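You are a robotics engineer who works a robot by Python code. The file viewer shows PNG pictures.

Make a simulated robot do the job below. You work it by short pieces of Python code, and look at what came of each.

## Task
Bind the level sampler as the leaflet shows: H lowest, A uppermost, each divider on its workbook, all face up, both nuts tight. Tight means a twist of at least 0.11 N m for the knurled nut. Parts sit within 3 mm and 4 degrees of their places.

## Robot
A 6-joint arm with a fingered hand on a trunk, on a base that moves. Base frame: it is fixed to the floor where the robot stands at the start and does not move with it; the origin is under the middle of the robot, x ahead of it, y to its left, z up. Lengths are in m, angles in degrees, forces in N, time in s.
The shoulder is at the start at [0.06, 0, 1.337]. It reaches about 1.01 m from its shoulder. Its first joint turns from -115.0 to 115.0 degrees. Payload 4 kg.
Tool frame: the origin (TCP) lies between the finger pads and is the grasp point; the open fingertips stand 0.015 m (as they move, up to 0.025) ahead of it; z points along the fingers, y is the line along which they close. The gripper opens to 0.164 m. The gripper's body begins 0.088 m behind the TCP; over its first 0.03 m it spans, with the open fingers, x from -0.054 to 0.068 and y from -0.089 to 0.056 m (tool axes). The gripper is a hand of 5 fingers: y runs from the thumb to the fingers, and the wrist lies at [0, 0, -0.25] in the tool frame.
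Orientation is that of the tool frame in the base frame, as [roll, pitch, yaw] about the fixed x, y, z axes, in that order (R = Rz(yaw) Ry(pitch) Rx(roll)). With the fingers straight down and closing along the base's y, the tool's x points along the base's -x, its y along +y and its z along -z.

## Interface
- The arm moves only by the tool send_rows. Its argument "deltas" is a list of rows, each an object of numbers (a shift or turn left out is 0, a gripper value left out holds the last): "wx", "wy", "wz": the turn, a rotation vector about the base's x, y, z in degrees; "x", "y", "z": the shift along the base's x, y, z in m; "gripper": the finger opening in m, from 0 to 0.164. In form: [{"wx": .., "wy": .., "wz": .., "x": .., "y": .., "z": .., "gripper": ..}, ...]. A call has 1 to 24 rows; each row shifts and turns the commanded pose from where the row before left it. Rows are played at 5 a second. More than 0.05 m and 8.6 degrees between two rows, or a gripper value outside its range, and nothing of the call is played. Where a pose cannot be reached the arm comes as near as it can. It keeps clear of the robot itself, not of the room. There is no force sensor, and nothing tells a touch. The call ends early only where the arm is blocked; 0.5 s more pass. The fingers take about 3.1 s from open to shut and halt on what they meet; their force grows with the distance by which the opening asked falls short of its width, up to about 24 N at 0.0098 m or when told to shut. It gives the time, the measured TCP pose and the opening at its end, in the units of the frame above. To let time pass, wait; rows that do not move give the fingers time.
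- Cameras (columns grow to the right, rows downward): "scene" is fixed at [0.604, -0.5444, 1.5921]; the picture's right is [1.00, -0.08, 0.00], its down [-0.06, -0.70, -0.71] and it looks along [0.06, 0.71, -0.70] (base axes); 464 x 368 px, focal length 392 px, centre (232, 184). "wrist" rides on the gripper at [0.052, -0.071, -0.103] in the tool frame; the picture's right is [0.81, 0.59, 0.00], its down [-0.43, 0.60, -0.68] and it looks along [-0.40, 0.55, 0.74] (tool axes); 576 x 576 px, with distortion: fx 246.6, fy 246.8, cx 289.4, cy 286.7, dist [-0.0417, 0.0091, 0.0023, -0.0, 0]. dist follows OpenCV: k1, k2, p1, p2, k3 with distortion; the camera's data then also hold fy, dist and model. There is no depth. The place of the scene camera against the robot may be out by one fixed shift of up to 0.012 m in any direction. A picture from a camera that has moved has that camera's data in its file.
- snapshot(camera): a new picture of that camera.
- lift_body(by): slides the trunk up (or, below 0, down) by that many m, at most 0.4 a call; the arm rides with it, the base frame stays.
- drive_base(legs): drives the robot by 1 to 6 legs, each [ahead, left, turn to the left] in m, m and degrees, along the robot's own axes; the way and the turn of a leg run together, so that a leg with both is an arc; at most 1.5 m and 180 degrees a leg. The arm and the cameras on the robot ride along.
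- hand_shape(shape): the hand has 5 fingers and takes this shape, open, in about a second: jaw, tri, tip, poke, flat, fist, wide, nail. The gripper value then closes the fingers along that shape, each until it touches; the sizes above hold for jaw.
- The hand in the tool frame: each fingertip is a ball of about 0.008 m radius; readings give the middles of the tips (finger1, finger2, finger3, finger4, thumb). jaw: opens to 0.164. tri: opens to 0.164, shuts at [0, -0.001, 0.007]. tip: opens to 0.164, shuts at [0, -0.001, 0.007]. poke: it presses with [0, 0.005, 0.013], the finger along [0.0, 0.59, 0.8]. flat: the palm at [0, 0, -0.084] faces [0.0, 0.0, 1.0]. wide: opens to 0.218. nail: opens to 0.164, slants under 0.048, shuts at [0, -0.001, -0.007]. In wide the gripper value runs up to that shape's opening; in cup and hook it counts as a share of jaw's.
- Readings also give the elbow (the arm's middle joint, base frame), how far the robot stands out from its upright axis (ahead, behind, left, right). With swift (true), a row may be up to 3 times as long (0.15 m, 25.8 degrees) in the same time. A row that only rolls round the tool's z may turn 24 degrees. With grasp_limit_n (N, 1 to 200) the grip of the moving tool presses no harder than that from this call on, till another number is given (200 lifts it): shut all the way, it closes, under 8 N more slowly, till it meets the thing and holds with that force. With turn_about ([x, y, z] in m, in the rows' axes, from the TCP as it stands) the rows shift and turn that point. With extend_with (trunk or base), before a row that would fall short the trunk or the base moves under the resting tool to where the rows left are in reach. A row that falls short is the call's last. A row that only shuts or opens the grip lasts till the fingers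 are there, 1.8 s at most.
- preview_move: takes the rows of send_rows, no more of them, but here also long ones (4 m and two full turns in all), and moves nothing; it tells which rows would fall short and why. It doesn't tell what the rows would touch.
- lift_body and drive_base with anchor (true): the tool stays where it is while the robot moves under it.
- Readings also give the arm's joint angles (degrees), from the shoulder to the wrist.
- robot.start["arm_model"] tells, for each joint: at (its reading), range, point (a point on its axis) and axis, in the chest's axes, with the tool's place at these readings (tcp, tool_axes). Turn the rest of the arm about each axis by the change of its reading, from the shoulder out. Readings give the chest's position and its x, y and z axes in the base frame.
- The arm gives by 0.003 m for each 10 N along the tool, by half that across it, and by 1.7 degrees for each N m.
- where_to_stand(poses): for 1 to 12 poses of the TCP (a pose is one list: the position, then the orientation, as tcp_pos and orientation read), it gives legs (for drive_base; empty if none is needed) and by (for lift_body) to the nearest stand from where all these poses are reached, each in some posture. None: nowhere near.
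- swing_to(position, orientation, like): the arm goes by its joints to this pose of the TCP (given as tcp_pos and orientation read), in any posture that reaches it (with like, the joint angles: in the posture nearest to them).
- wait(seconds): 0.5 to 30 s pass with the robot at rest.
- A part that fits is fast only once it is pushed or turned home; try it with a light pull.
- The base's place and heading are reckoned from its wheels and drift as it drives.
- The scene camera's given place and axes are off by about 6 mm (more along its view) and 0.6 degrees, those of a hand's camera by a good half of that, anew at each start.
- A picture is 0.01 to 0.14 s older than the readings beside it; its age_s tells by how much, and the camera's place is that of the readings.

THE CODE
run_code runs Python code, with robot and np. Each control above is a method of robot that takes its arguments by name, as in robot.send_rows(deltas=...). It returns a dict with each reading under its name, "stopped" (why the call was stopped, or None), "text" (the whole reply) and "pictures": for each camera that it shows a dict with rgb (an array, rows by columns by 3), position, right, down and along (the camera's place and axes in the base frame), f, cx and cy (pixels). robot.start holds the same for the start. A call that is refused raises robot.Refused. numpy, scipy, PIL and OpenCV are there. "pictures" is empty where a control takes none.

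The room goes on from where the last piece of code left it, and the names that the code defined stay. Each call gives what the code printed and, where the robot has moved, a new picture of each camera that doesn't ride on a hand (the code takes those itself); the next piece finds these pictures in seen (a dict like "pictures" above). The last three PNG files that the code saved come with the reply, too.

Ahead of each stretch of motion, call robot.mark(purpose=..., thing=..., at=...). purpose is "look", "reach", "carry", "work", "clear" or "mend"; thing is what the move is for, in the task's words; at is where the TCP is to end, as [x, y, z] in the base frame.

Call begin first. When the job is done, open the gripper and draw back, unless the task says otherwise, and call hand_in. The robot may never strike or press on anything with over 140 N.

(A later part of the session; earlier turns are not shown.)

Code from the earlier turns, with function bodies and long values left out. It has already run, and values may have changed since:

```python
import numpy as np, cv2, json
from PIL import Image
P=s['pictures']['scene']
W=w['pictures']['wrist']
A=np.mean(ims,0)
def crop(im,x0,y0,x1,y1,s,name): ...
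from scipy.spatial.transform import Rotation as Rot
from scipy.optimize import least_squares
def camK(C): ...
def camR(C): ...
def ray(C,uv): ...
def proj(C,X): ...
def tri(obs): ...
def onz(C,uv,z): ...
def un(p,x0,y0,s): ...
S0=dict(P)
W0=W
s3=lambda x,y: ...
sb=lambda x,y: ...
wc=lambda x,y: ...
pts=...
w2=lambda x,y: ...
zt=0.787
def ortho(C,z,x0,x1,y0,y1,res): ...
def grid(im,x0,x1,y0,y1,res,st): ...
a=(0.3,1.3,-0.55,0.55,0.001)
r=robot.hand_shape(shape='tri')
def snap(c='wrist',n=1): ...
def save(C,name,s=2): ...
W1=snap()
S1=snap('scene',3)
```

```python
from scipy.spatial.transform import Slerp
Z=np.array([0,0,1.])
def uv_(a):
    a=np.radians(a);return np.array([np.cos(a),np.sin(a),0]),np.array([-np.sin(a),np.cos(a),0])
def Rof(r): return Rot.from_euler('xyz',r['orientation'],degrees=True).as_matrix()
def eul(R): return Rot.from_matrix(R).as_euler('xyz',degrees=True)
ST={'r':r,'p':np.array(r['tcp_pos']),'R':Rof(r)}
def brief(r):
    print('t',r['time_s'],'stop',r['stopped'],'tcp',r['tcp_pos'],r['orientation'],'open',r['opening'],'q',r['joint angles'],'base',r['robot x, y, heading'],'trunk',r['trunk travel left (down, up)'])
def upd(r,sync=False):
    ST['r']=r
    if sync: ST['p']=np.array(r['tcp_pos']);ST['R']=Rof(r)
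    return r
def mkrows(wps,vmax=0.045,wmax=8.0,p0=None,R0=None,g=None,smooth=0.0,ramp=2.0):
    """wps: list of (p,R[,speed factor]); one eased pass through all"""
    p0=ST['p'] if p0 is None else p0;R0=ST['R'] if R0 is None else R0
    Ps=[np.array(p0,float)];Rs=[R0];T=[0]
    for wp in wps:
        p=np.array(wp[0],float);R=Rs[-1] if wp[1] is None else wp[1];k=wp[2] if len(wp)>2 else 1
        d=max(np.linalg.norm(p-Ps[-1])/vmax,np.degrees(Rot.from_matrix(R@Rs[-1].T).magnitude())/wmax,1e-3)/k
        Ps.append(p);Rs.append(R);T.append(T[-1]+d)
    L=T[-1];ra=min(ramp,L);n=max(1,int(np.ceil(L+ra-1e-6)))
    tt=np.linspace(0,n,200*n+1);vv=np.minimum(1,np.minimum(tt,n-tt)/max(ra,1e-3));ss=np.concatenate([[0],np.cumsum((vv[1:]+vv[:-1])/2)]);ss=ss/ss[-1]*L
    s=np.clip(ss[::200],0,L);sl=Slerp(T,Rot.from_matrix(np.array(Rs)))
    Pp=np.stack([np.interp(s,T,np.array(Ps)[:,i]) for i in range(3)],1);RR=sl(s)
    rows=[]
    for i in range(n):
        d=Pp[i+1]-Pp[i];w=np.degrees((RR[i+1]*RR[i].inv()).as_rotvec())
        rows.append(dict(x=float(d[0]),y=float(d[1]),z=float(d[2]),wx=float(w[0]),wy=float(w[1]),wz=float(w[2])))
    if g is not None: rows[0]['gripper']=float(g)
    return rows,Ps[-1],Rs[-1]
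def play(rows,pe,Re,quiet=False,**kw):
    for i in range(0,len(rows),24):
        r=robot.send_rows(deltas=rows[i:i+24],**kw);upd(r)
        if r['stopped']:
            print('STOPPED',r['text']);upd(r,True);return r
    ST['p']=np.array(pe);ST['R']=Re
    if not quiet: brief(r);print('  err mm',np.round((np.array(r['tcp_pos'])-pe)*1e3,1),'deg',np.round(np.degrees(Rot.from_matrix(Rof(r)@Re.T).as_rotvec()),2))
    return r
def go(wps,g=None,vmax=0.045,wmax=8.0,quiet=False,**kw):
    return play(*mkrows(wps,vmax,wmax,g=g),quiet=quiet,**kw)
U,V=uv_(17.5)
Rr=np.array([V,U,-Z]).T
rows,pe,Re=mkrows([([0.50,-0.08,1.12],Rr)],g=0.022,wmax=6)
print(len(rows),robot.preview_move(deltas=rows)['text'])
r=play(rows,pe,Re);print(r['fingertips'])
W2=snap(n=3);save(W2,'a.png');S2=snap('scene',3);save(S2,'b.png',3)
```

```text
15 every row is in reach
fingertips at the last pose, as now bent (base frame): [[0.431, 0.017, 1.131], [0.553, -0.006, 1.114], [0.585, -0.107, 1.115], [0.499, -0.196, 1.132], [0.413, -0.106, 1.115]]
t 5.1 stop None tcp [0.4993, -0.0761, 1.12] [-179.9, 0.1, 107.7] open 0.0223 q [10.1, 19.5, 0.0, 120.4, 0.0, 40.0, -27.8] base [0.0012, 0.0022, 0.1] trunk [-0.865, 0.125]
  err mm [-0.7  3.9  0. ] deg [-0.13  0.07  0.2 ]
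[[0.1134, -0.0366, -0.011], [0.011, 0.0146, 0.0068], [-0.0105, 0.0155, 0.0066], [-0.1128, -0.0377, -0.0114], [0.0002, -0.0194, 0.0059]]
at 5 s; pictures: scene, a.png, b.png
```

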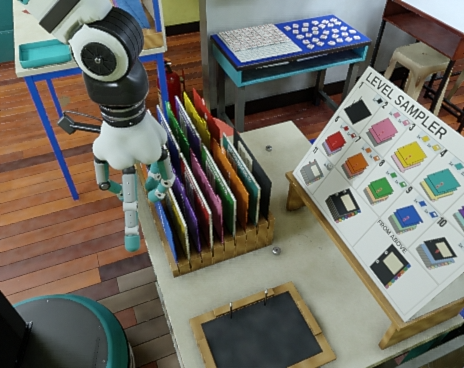

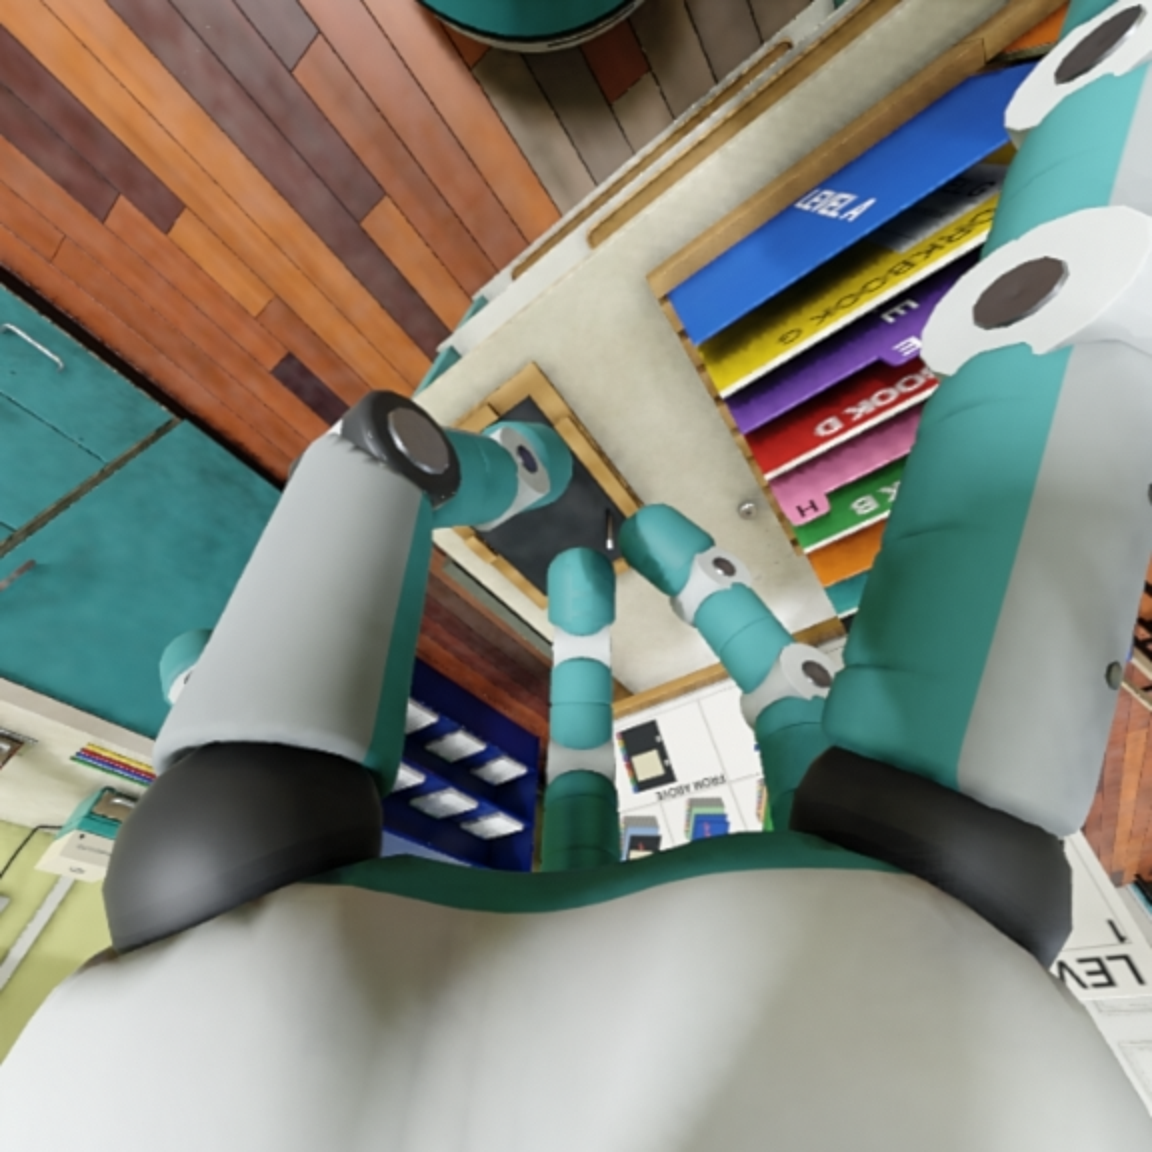

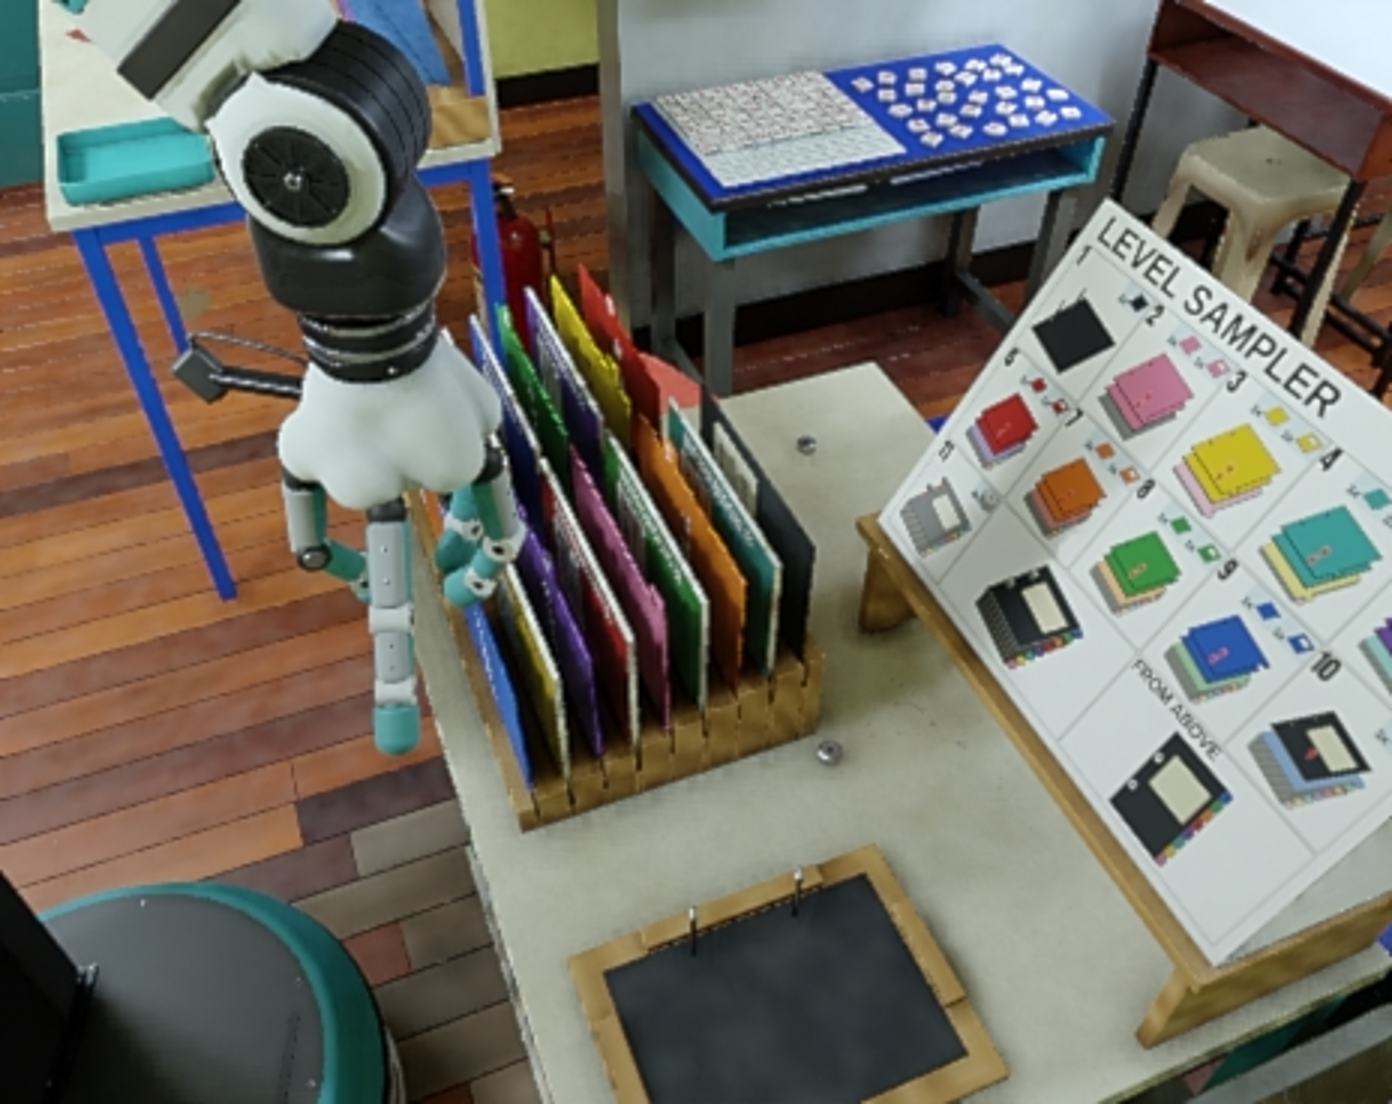

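```python
a=(-0.8,2.2,-2.4,0.6,0.003)
Image.fromarray(grid(ortho(W2,0,*a),*a,0.4)).save('a.png')
crop(S2['rgb'],70,120,200,260,8,'b.png')
crop(W2['rgb'],150,140,450,440,4,'c.png')
print({k:v for k,v in W2.items() if k!='rgb'}); print(r['text'])
print(robot.snapshot(camera='wrist').keys())
```

```text
{'position': array([ 0.4163, -0.0507,  1.2229]), 'right': array([ 0.3144,  0.9493, -0.0007]), 'down': array([ 0.6985, -0.2308,  0.6774]), 'along': array([ 0.6429, -0.2134, -0.7356]), 'f': 246.6, 'cx': 289.4, 'cy': 286.7, 'fy': 246.8, 'dist': array([-0.0417,  0.0091,  0.0023, -0.    ,  0.    ]), 'model': 'radial', 'age_s': 0.095}
time_s: 5.1
tcp_pos: [0.4993, -0.0761, 1.12]
orientation: [-179.9, 0.1, 107.7]
opening: 0.0223
shape: tri
fingertips: [[0.1134, -0.0366, -0.011], [0.011, 0.0146, 0.0068], [-0.0105, 0.0155, 0.0066], [-0.1128, -0.0377, -0.0114], [0.0002, -0.0194, 0.0059]]
joint angles: [10.1, 19.5, 0.0, 120.4, 0.0, 40.0, -27.8]
elbow: [0.2117, -0.0266, 1.6571]
joints allow a turn about the tool's z of: [200.0, -140.0]
trunk travel left (down, up): [-0.865, 0.125]
robot x, y, heading: [0.0012, 0.0022, 0.1]
stands out: [0.561, 0.308, 0.308, 0.308]
chest position: [0.0003, 0.001, 1.3361]
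chest axes: [[1.0, 0.0, -0.0012], [0.0, 1.0, -0.0006], [0.0012, 0.0006, 1.0]]
dict_keys(['stopped', 'text', 'taken', 'pictures'])
at 5 s; pictures: a.png, b.png, c.png
```

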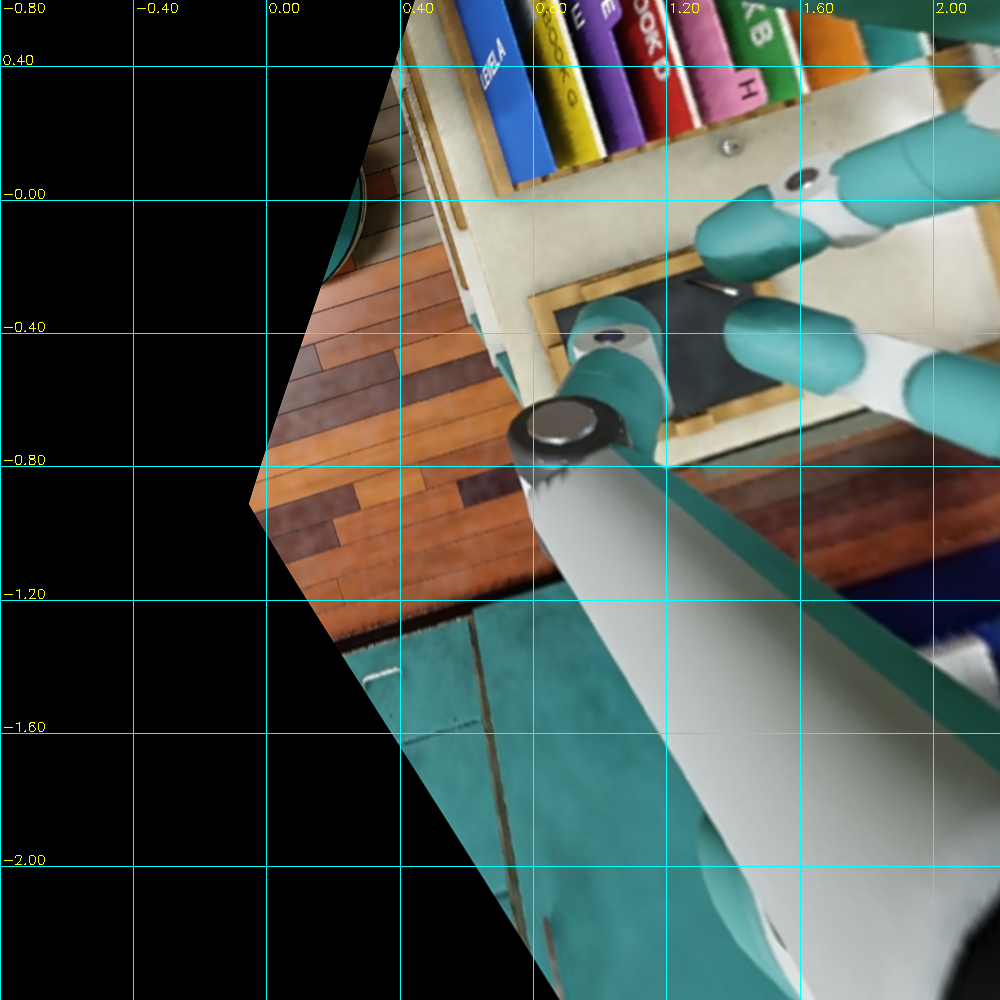

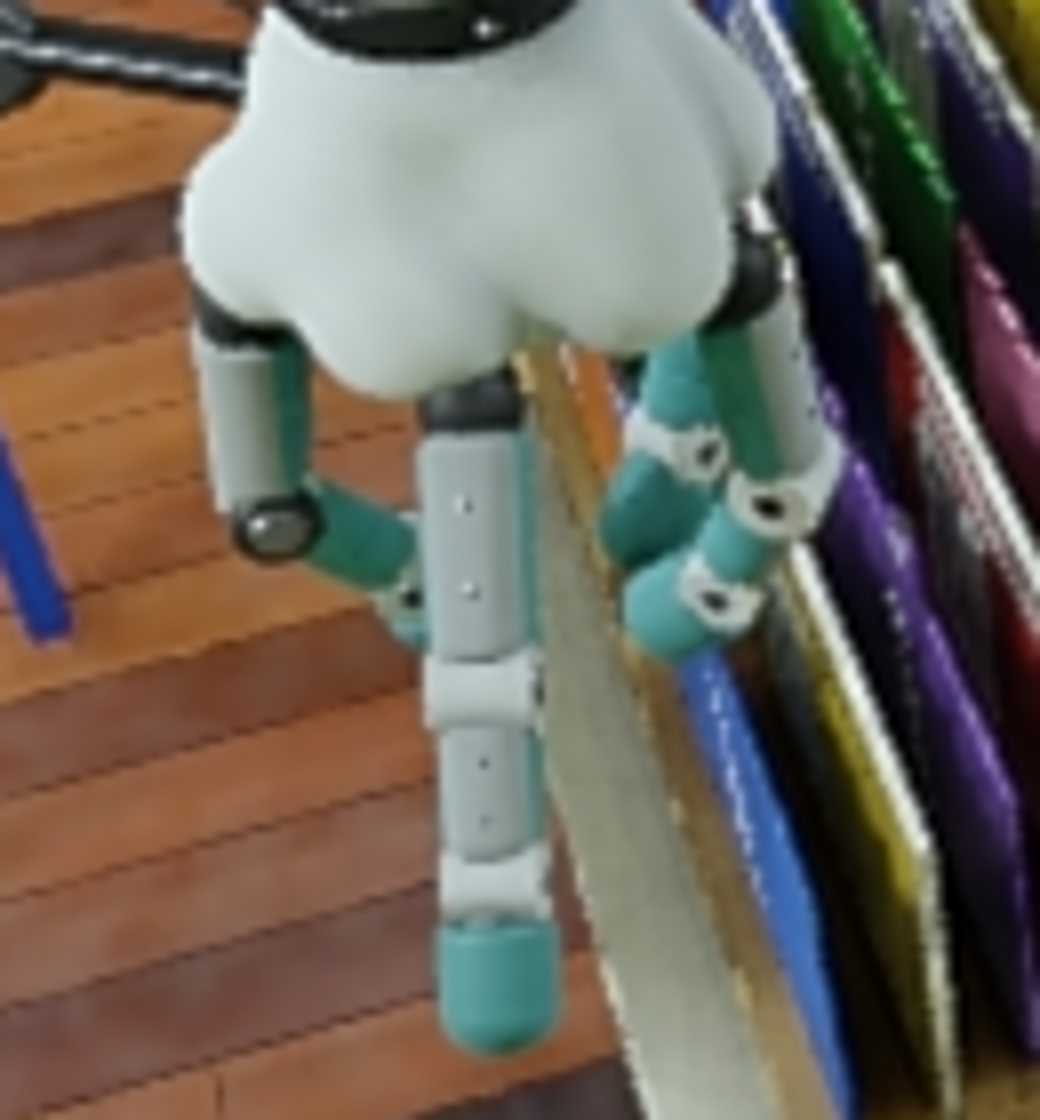

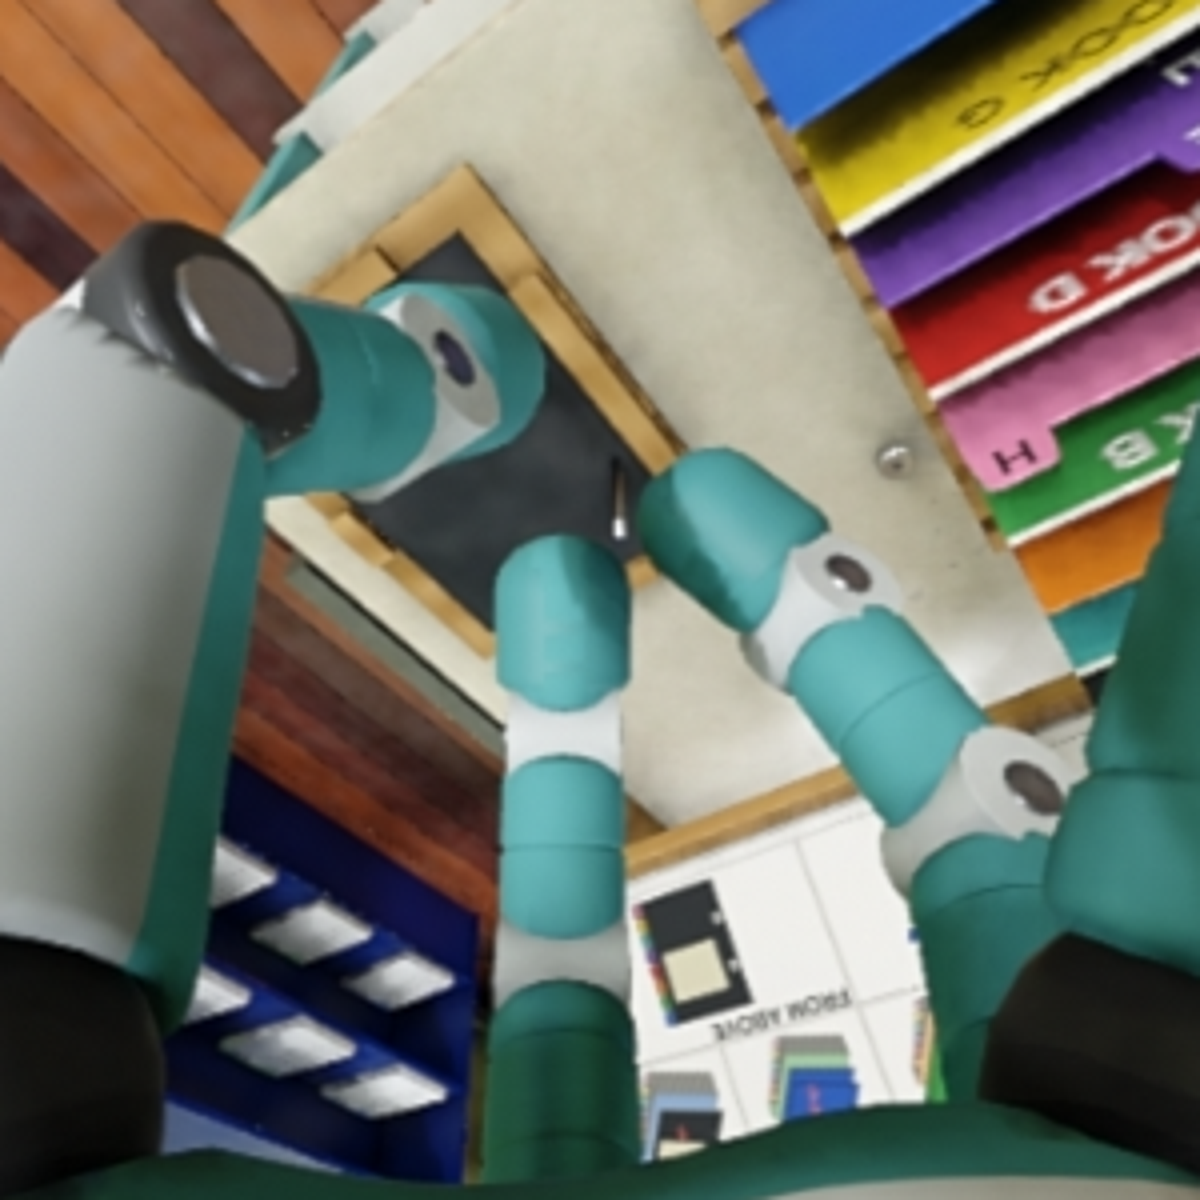

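```python
def toolcam(C,r):
    R=Rof(r);p=np.array(r['tcp_pos']);D=dict(C)
    D['position']=R.T@(C['position']-p)
    for k in('right','down','along'):D[k]=R.T@C[k]
    return D
def onplane(C,uv,n,d):
    o,v=ray(C,uv);n=np.array(n,float);return o+v*(d-n@o)/(n@v)
r2=r
T2=toolcam(W2,r2);print({k:T2[k] for k in('position','right','down','along')})
c2=lambda x,y:un((x,y),150,140,4)
for n,p in dict(pip=(240,320),dip=(455,358)).items(): print('thumb',n,onplane(T2,c2(*p),[1,0,0],0.0095))
for n,p in dict(pip=(1033,792),dip=(848,572)).items():
    X=onplane(T2,c2(*p),[.809,-.588,0],0.009);print('f2',n,X,X@[.588,.809,0])
print([(proj(T2,np.array(t))[0]-[150,140]+.5)*4 for t in r2['fingertips']])
# arm model
AM=robot.start['arm_model']
q0=np.array(AM['at']);AP=np.array(AM['point']);AA=np.array(AM['axis']);RNG=np.array(AM['range'])
def fk(q):
    R=np.eye(3);t=np.zeros(3);pts=[]
    for i in range(7):
        pts.append(R@AP[i]+t)
        if i==2: continue
        Ri=Rot.from_rotvec(AA[i]/np.linalg.norm(AA[i])*np.radians(q[i]-q0[i])).as_matrix()
        t=t+R@(AP[i]-Ri@AP[i]);R=R@Ri
    return R@np.array(AM['tcp'])+t,R@np.array(AM['tool_axes']).T,pts
def ik(p,R,base,qi):
    # base=(x,y,heading,chest z)
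    Rb=Rot.from_euler('z',base[2],degrees=True).as_matrix();pc=Rb.T@(np.array(p)-[base[0],base[1],base[3]]);Rc=Rb.T@R
    idx=[0,1,3,4,5,6]
    def f(x):
        q=np.zeros(7);q[idx]=x;a,b,_=fk(q);return np.r_[a-pc,0.25*Rot.from_matrix(b@Rc.T).as_rotvec()]
    s=least_squares(f,np.array(qi,float)[idx]);q=np.zeros(7);q[idx]=s.x
    return q,np.abs(s.fun).max()
O=np.array([0.5685,-0.368,0])
def tf(u,v,z=0): return O+u*U+v*V+z*Z
def ft(p): p=np.array(p)-O;return np.array([p@U,p@V,p[2]])
def Rj(tilt):  # at the jig: tool z along V, nose down by tilt
    return Rot.from_rotvec(-U*np.radians(tilt)).as_matrix()@np.array([-U,-Z,V]).T
print(np.linalg.det(Rj(0)),Rj(10))
print('posts',ft([0.634,-0.154,.8]),ft([0.711,-0.129,.8]),'rack',ft([0.5519,-0.0195,0.9489]),ft([0.4877,0.1821,0.9485]),ft([0.7383,0.0417,1.0015]),'base',ft([0,0,0]))
```

```text
{'position': array([ 0.0493, -0.0715, -0.1029]), 'right': array([ 0.8088,  0.5881, -0.0017]), 'down': array([-0.4334,  0.5941, -0.6777]), 'along': array([-0.3975,  0.5489,  0.7353])}
thumb pip [ 0.0095 -0.0573 -0.0353]
thumb dip [ 0.0095 -0.0353 -0.0097]
f2 pip [ 0.0384  0.0376 -0.0352] 0.052976370423893165
f2 dip [ 0.0287  0.0242 -0.0025] 0.03650010437175252
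[array([1663.7388, -464.9608]), array([694.0056, 543.5714]), array([576.8794, 611.0008]), array([-156.4331,  772.6216]), array([488.8513, 423.6983])]
-1.0 [[-0.9537  0.0522 -0.2961]
 [-0.3007 -0.1656  0.9392]
 [-0.     -0.9848 -0.1736]]
posts [0.1268 0.1844 0.8   ] [0.2078 0.1851 0.8   ] rack [0.089  0.3374 0.9489] [0.0884 0.5489 0.9485] [0.2851 0.3397 1.0015] base [-0.4315  0.5219  0.    ]
at 5 s; pictures: none, as the robot has not moved
```

```python
def Rj(tilt): return Rot.from_rotvec(-U*np.radians(tilt)).as_matrix()@np.array([U,-Z,V]).T
def view(C,box,s,name,pts=(),lines=(),circ=(),gain=1.0,gamma=1.0):
    x0,y0,x1,y1=box
    src=255*(np.clip(C['rgb']*gain,0,255)/255.)**gamma
    im=np.array(Image.fromarray(src.astype(np.uint8)).crop(box).resize((int((x1-x0)*s),int((y1-y0)*s)),Image.BICUBIC))
    f=lambda X:(proj(C,X)-[x0,y0]+.5)*s-.5
    for X in pts:
        for a in f(X): cv2.drawMarker(im,(int(round(a[0])),int(round(a[1]))),(255,0,255),cv2.MARKER_CROSS,9,1)
    for L in lines:
        L=np.array(L,float);Q=np.concatenate([np.linspace(L[i],L[i+1],12) for i in range(len(L)-1)])
        cv2.polylines(im,[np.round(f(Q)*8).astype(np.int32)],False,(255,0,255),1,cv2.LINE_AA,3)
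    for c,rad in circ:
        d=np.array(c)-C['position'];d/=np.linalg.norm(d);e1=np.cross(d,[.3,.5,.8]);e1/=np.linalg.norm(e1);e2=np.cross(d,e1)
        t=np.linspace(0,2*np.pi,50)[:,None]
        cv2.polylines(im,[np.round(f(np.array(c)+rad*(np.cos(t)*e1+np.sin(t)*e2))*8).astype(np.int32)],False,(255,0,0),1,cv2.LINE_AA,3)
    if name: Image.fromarray(im).save(name)
    return im
TN=dict(T2);TN['position']=np.array([0.052,-0.071,-0.103])
view(TN,(200,170,400,370),5,'a.png',circ=[(t,0.008) for t in r2['fingertips']])
view(S2,(90,150,190,260),9,'b.png',circ=[(np.array([0.5,-0.078,1.12])+Rr@np.array(t),0.008) for t in r2['fingertips']])
TN0=dict(TN);TN0['rgb']=W0['rgb']
view(TN0,(0,0,576,576),2,'c.png',circ=[(t,0.008) for t in robot.start['fingertips']])
```

```text
at 5 s; pictures: a.png, b.png, c.png
```

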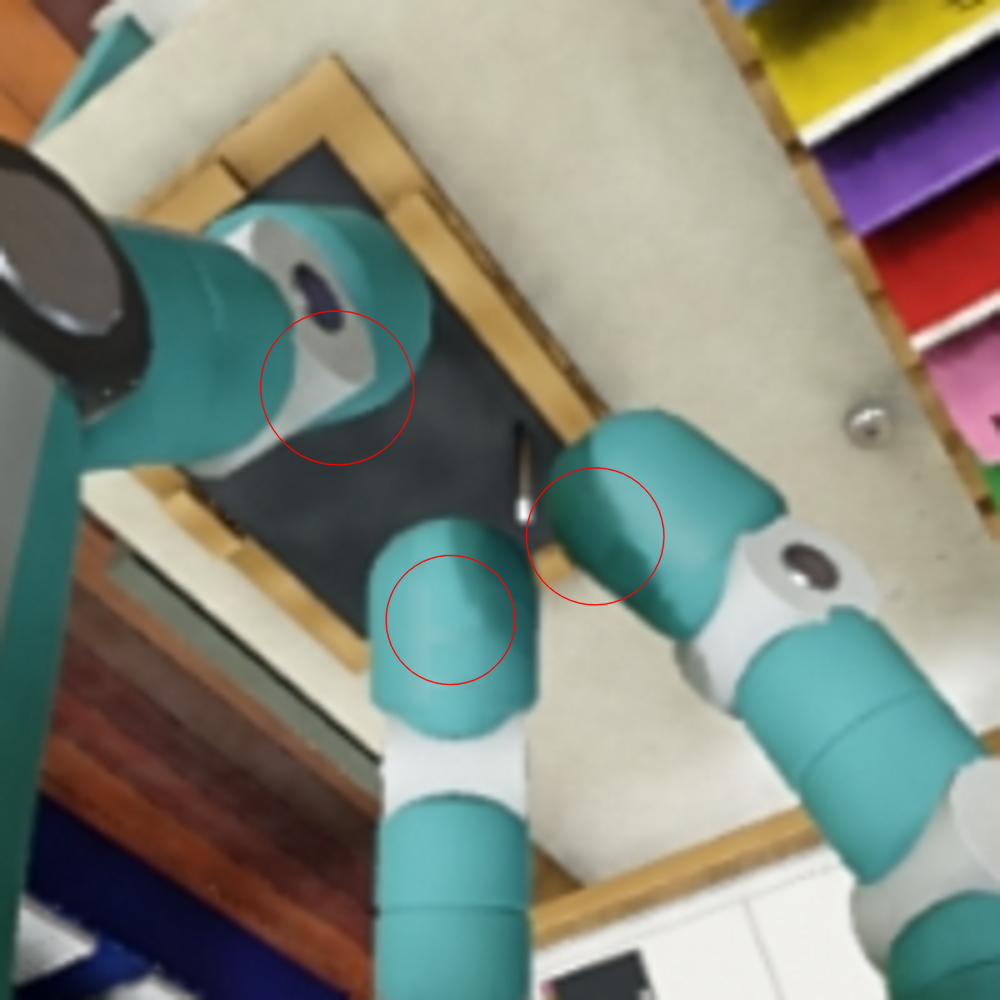

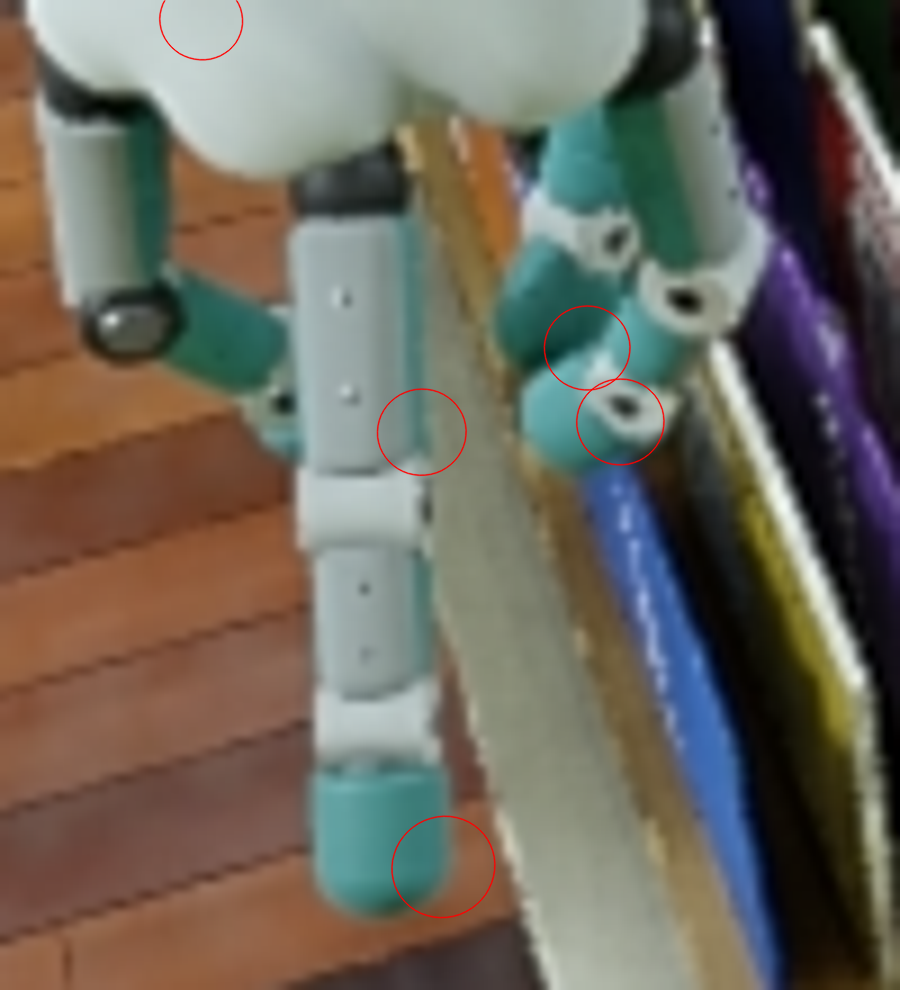

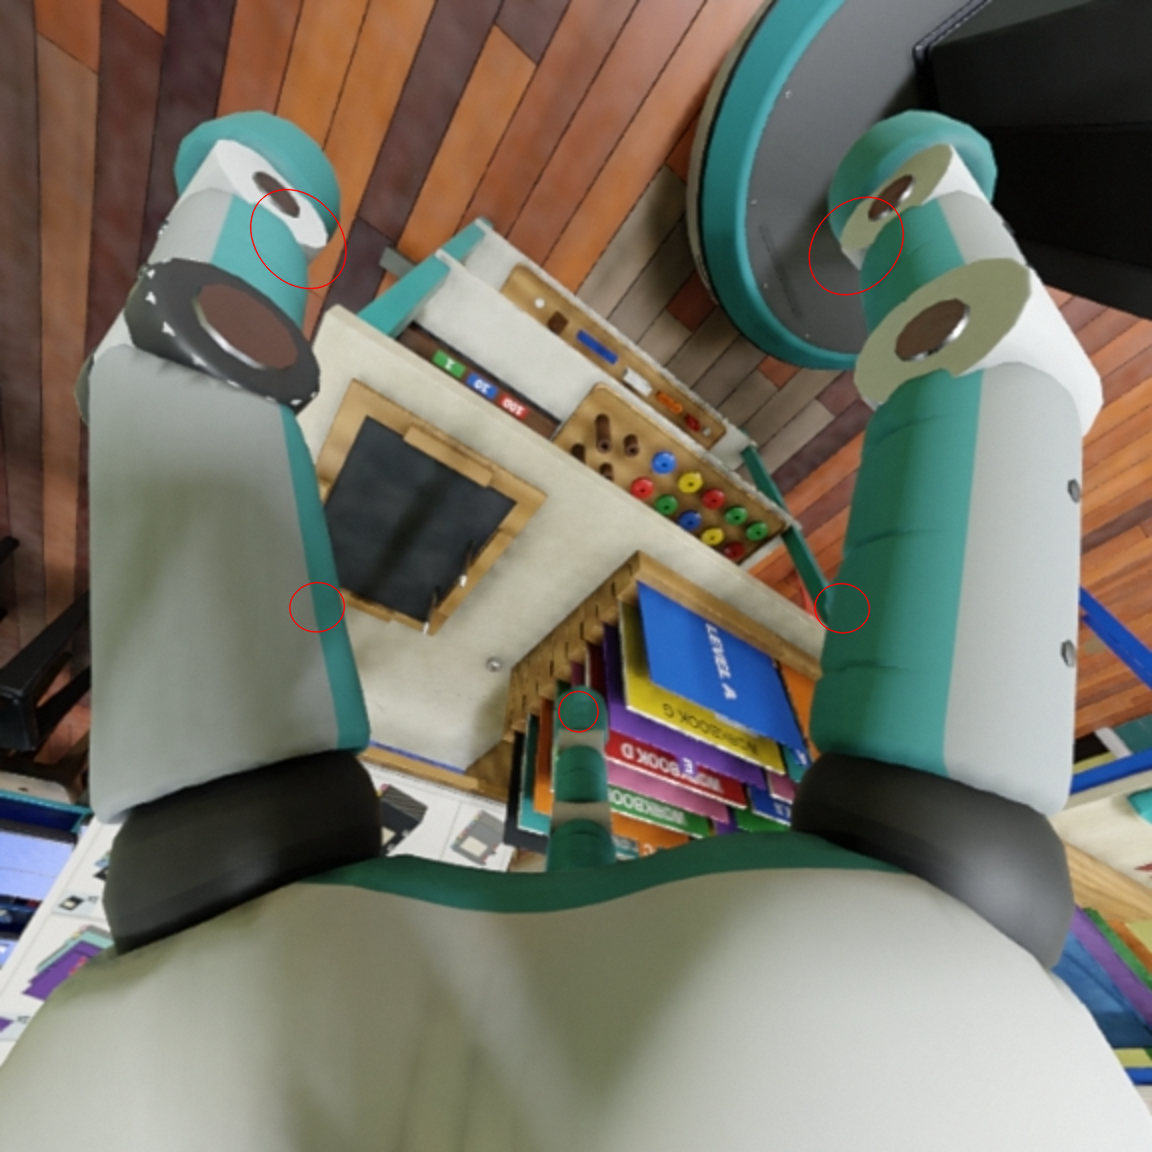

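```python
LOG=[]
def shot(tag,n=3):
    C=snap('wrist',n);C['cmd']=(ST['p'].copy(),ST['R'].copy());C['r']=ST['r'];C['tag']=tag;LOG.append(C)
    T=toolcam(C,ST['r']);print(tag,'cam in tool (reading)',T['position'],'(cmd)',ST['R'].T@(C['position']-ST['p']))
    return C
W0['r']=robot.start;W0['rgb']=W0['rgb'].astype(float);W2['r']=r2
def Rk(gam): return Rot.from_rotvec(-V*np.radians(gam)).as_matrix()@np.array([V,U,-Z]).T
print(Rk(12)[:,2],U)
r=go([(tf(0.085,0.50,1.08),Rk(8))],g=0.016)
W3=shot('w3');save(W3,'a.png');S3=snap('scene',3);save(S3,'b.png',3);print(r['fingertips'])
```

```text
[ 0.1983  0.0625 -0.9781] [0.9537 0.3007 0.    ]
t 7.0 stop None tcp [0.4985, 0.1372, 1.0827] [172.3, 0.5, 107.4] open 0.0148 q [-17.3, 22.5, 0.0, 124.6, -0.7, 25.1, 0.5] base [0.0012, 0.0022, 0.1] trunk [-0.865, 0.125]
  err mm [-0.7  2.8  2.7] deg [-0.57  0.14 -0.1 ]
w3 cam in tool (reading) [ 0.0495 -0.0711 -0.1002] (cmd) [ 0.0533 -0.07   -0.1027]
[[0.1121, -0.0355, -0.0118], [0.0092, 0.0138, 0.0067], [-0.0086, 0.0125, 0.0072], [-0.1127, -0.0357, -0.0106], [-0.0001, -0.0158, 0.0071]]
at 7 s; pictures: scene, a.png, b.png
```

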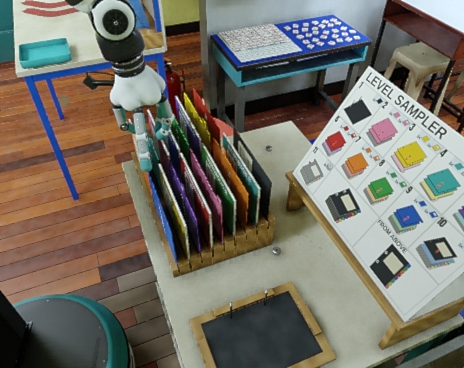

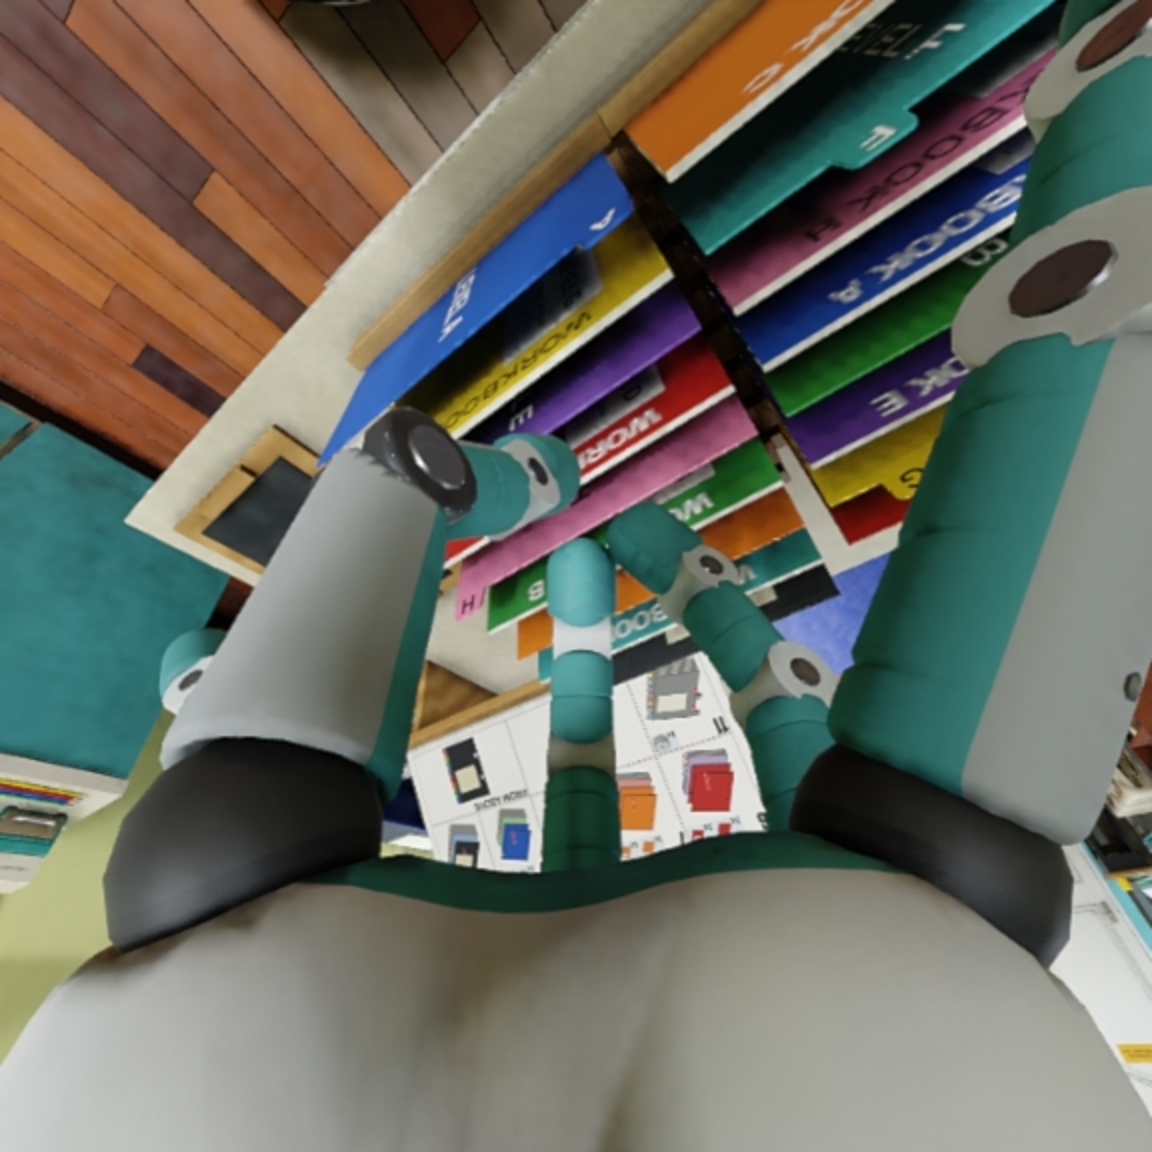

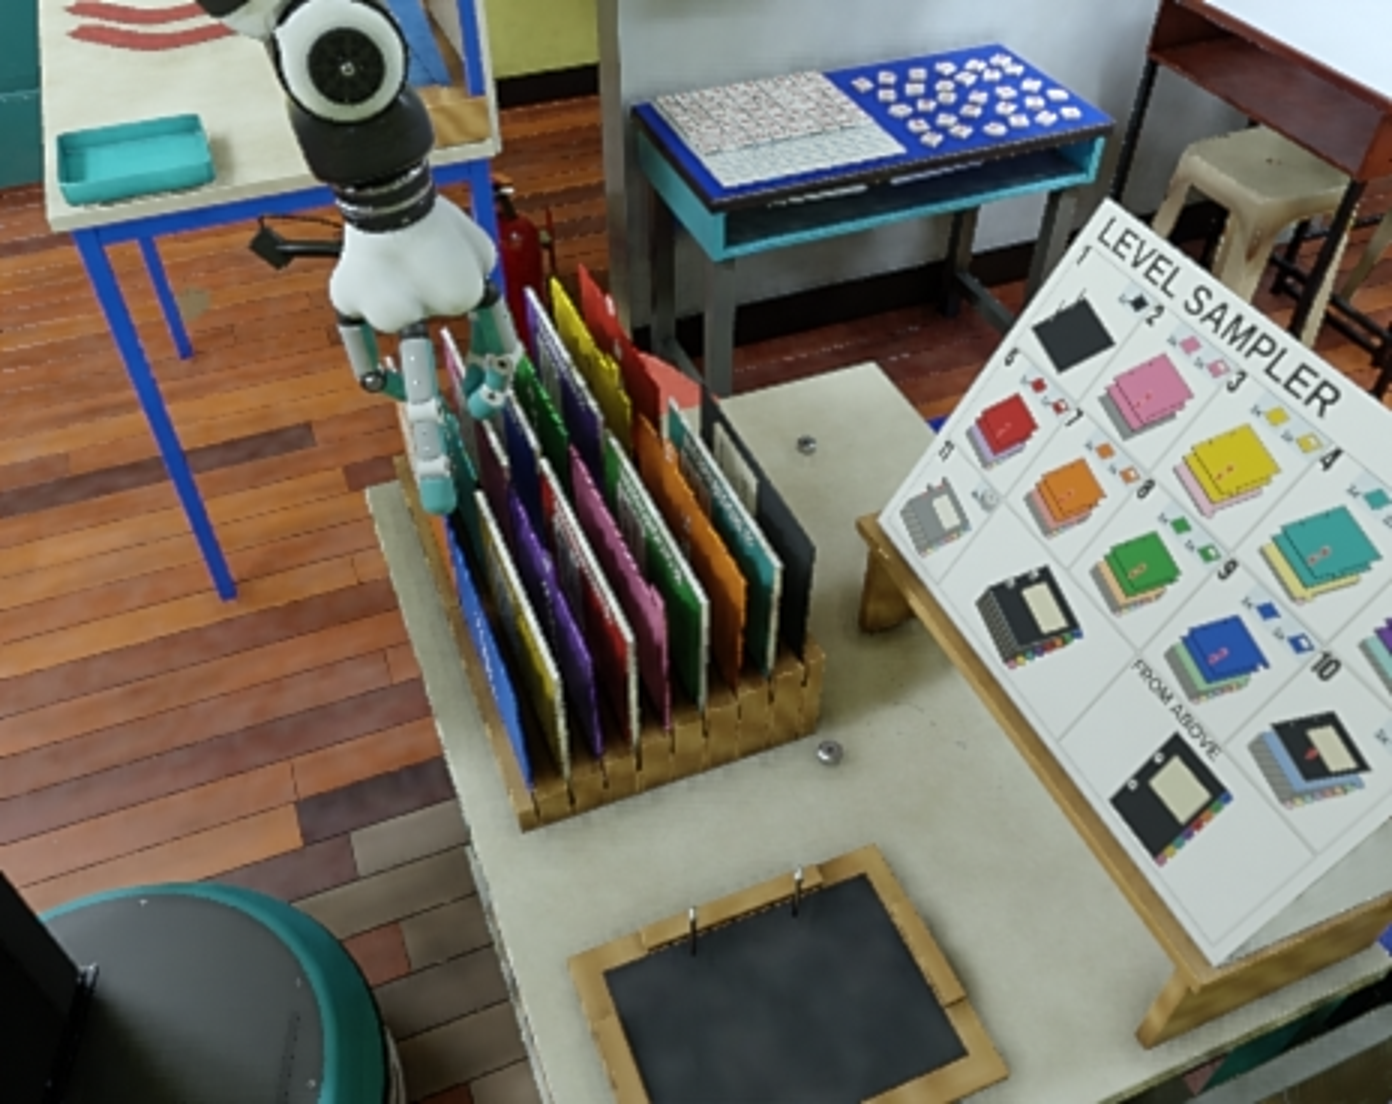

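```python
r=go([(tf(0.108,0.665,1.015),Rk(12))])
W4=shot('w4');save(W4,'a.png');S4=snap('scene',3);crop(S4['rgb'],90,40,250,200,7,'b.png');print(r['fingertips'])
```

```text
t 8.7 stop None tcp [0.471, 0.301, 1.0152] [168.1, 0.3, 107.6] open 0.0148 q [-38.4, 35.5, 0.0, 116.9, -15.1, 17.1, 34.8] base [0.0012, 0.0022, 0.1] trunk [-0.865, 0.125]
  err mm [-0.5  2.3  0.2] deg [-0.32  0.    0.1 ]
w4 cam in tool (reading) [ 0.0511 -0.0714 -0.1032] (cmd) [ 0.0538 -0.0712 -0.1033]
[[0.1121, -0.0355, -0.0118], [0.0092, 0.0138, 0.0067], [-0.0086, 0.0125, 0.0072], [-0.1127, -0.0357, -0.0106], [-0.0001, -0.0158, 0.0071]]
at 9 s; pictures: scene, a.png, b.png
```

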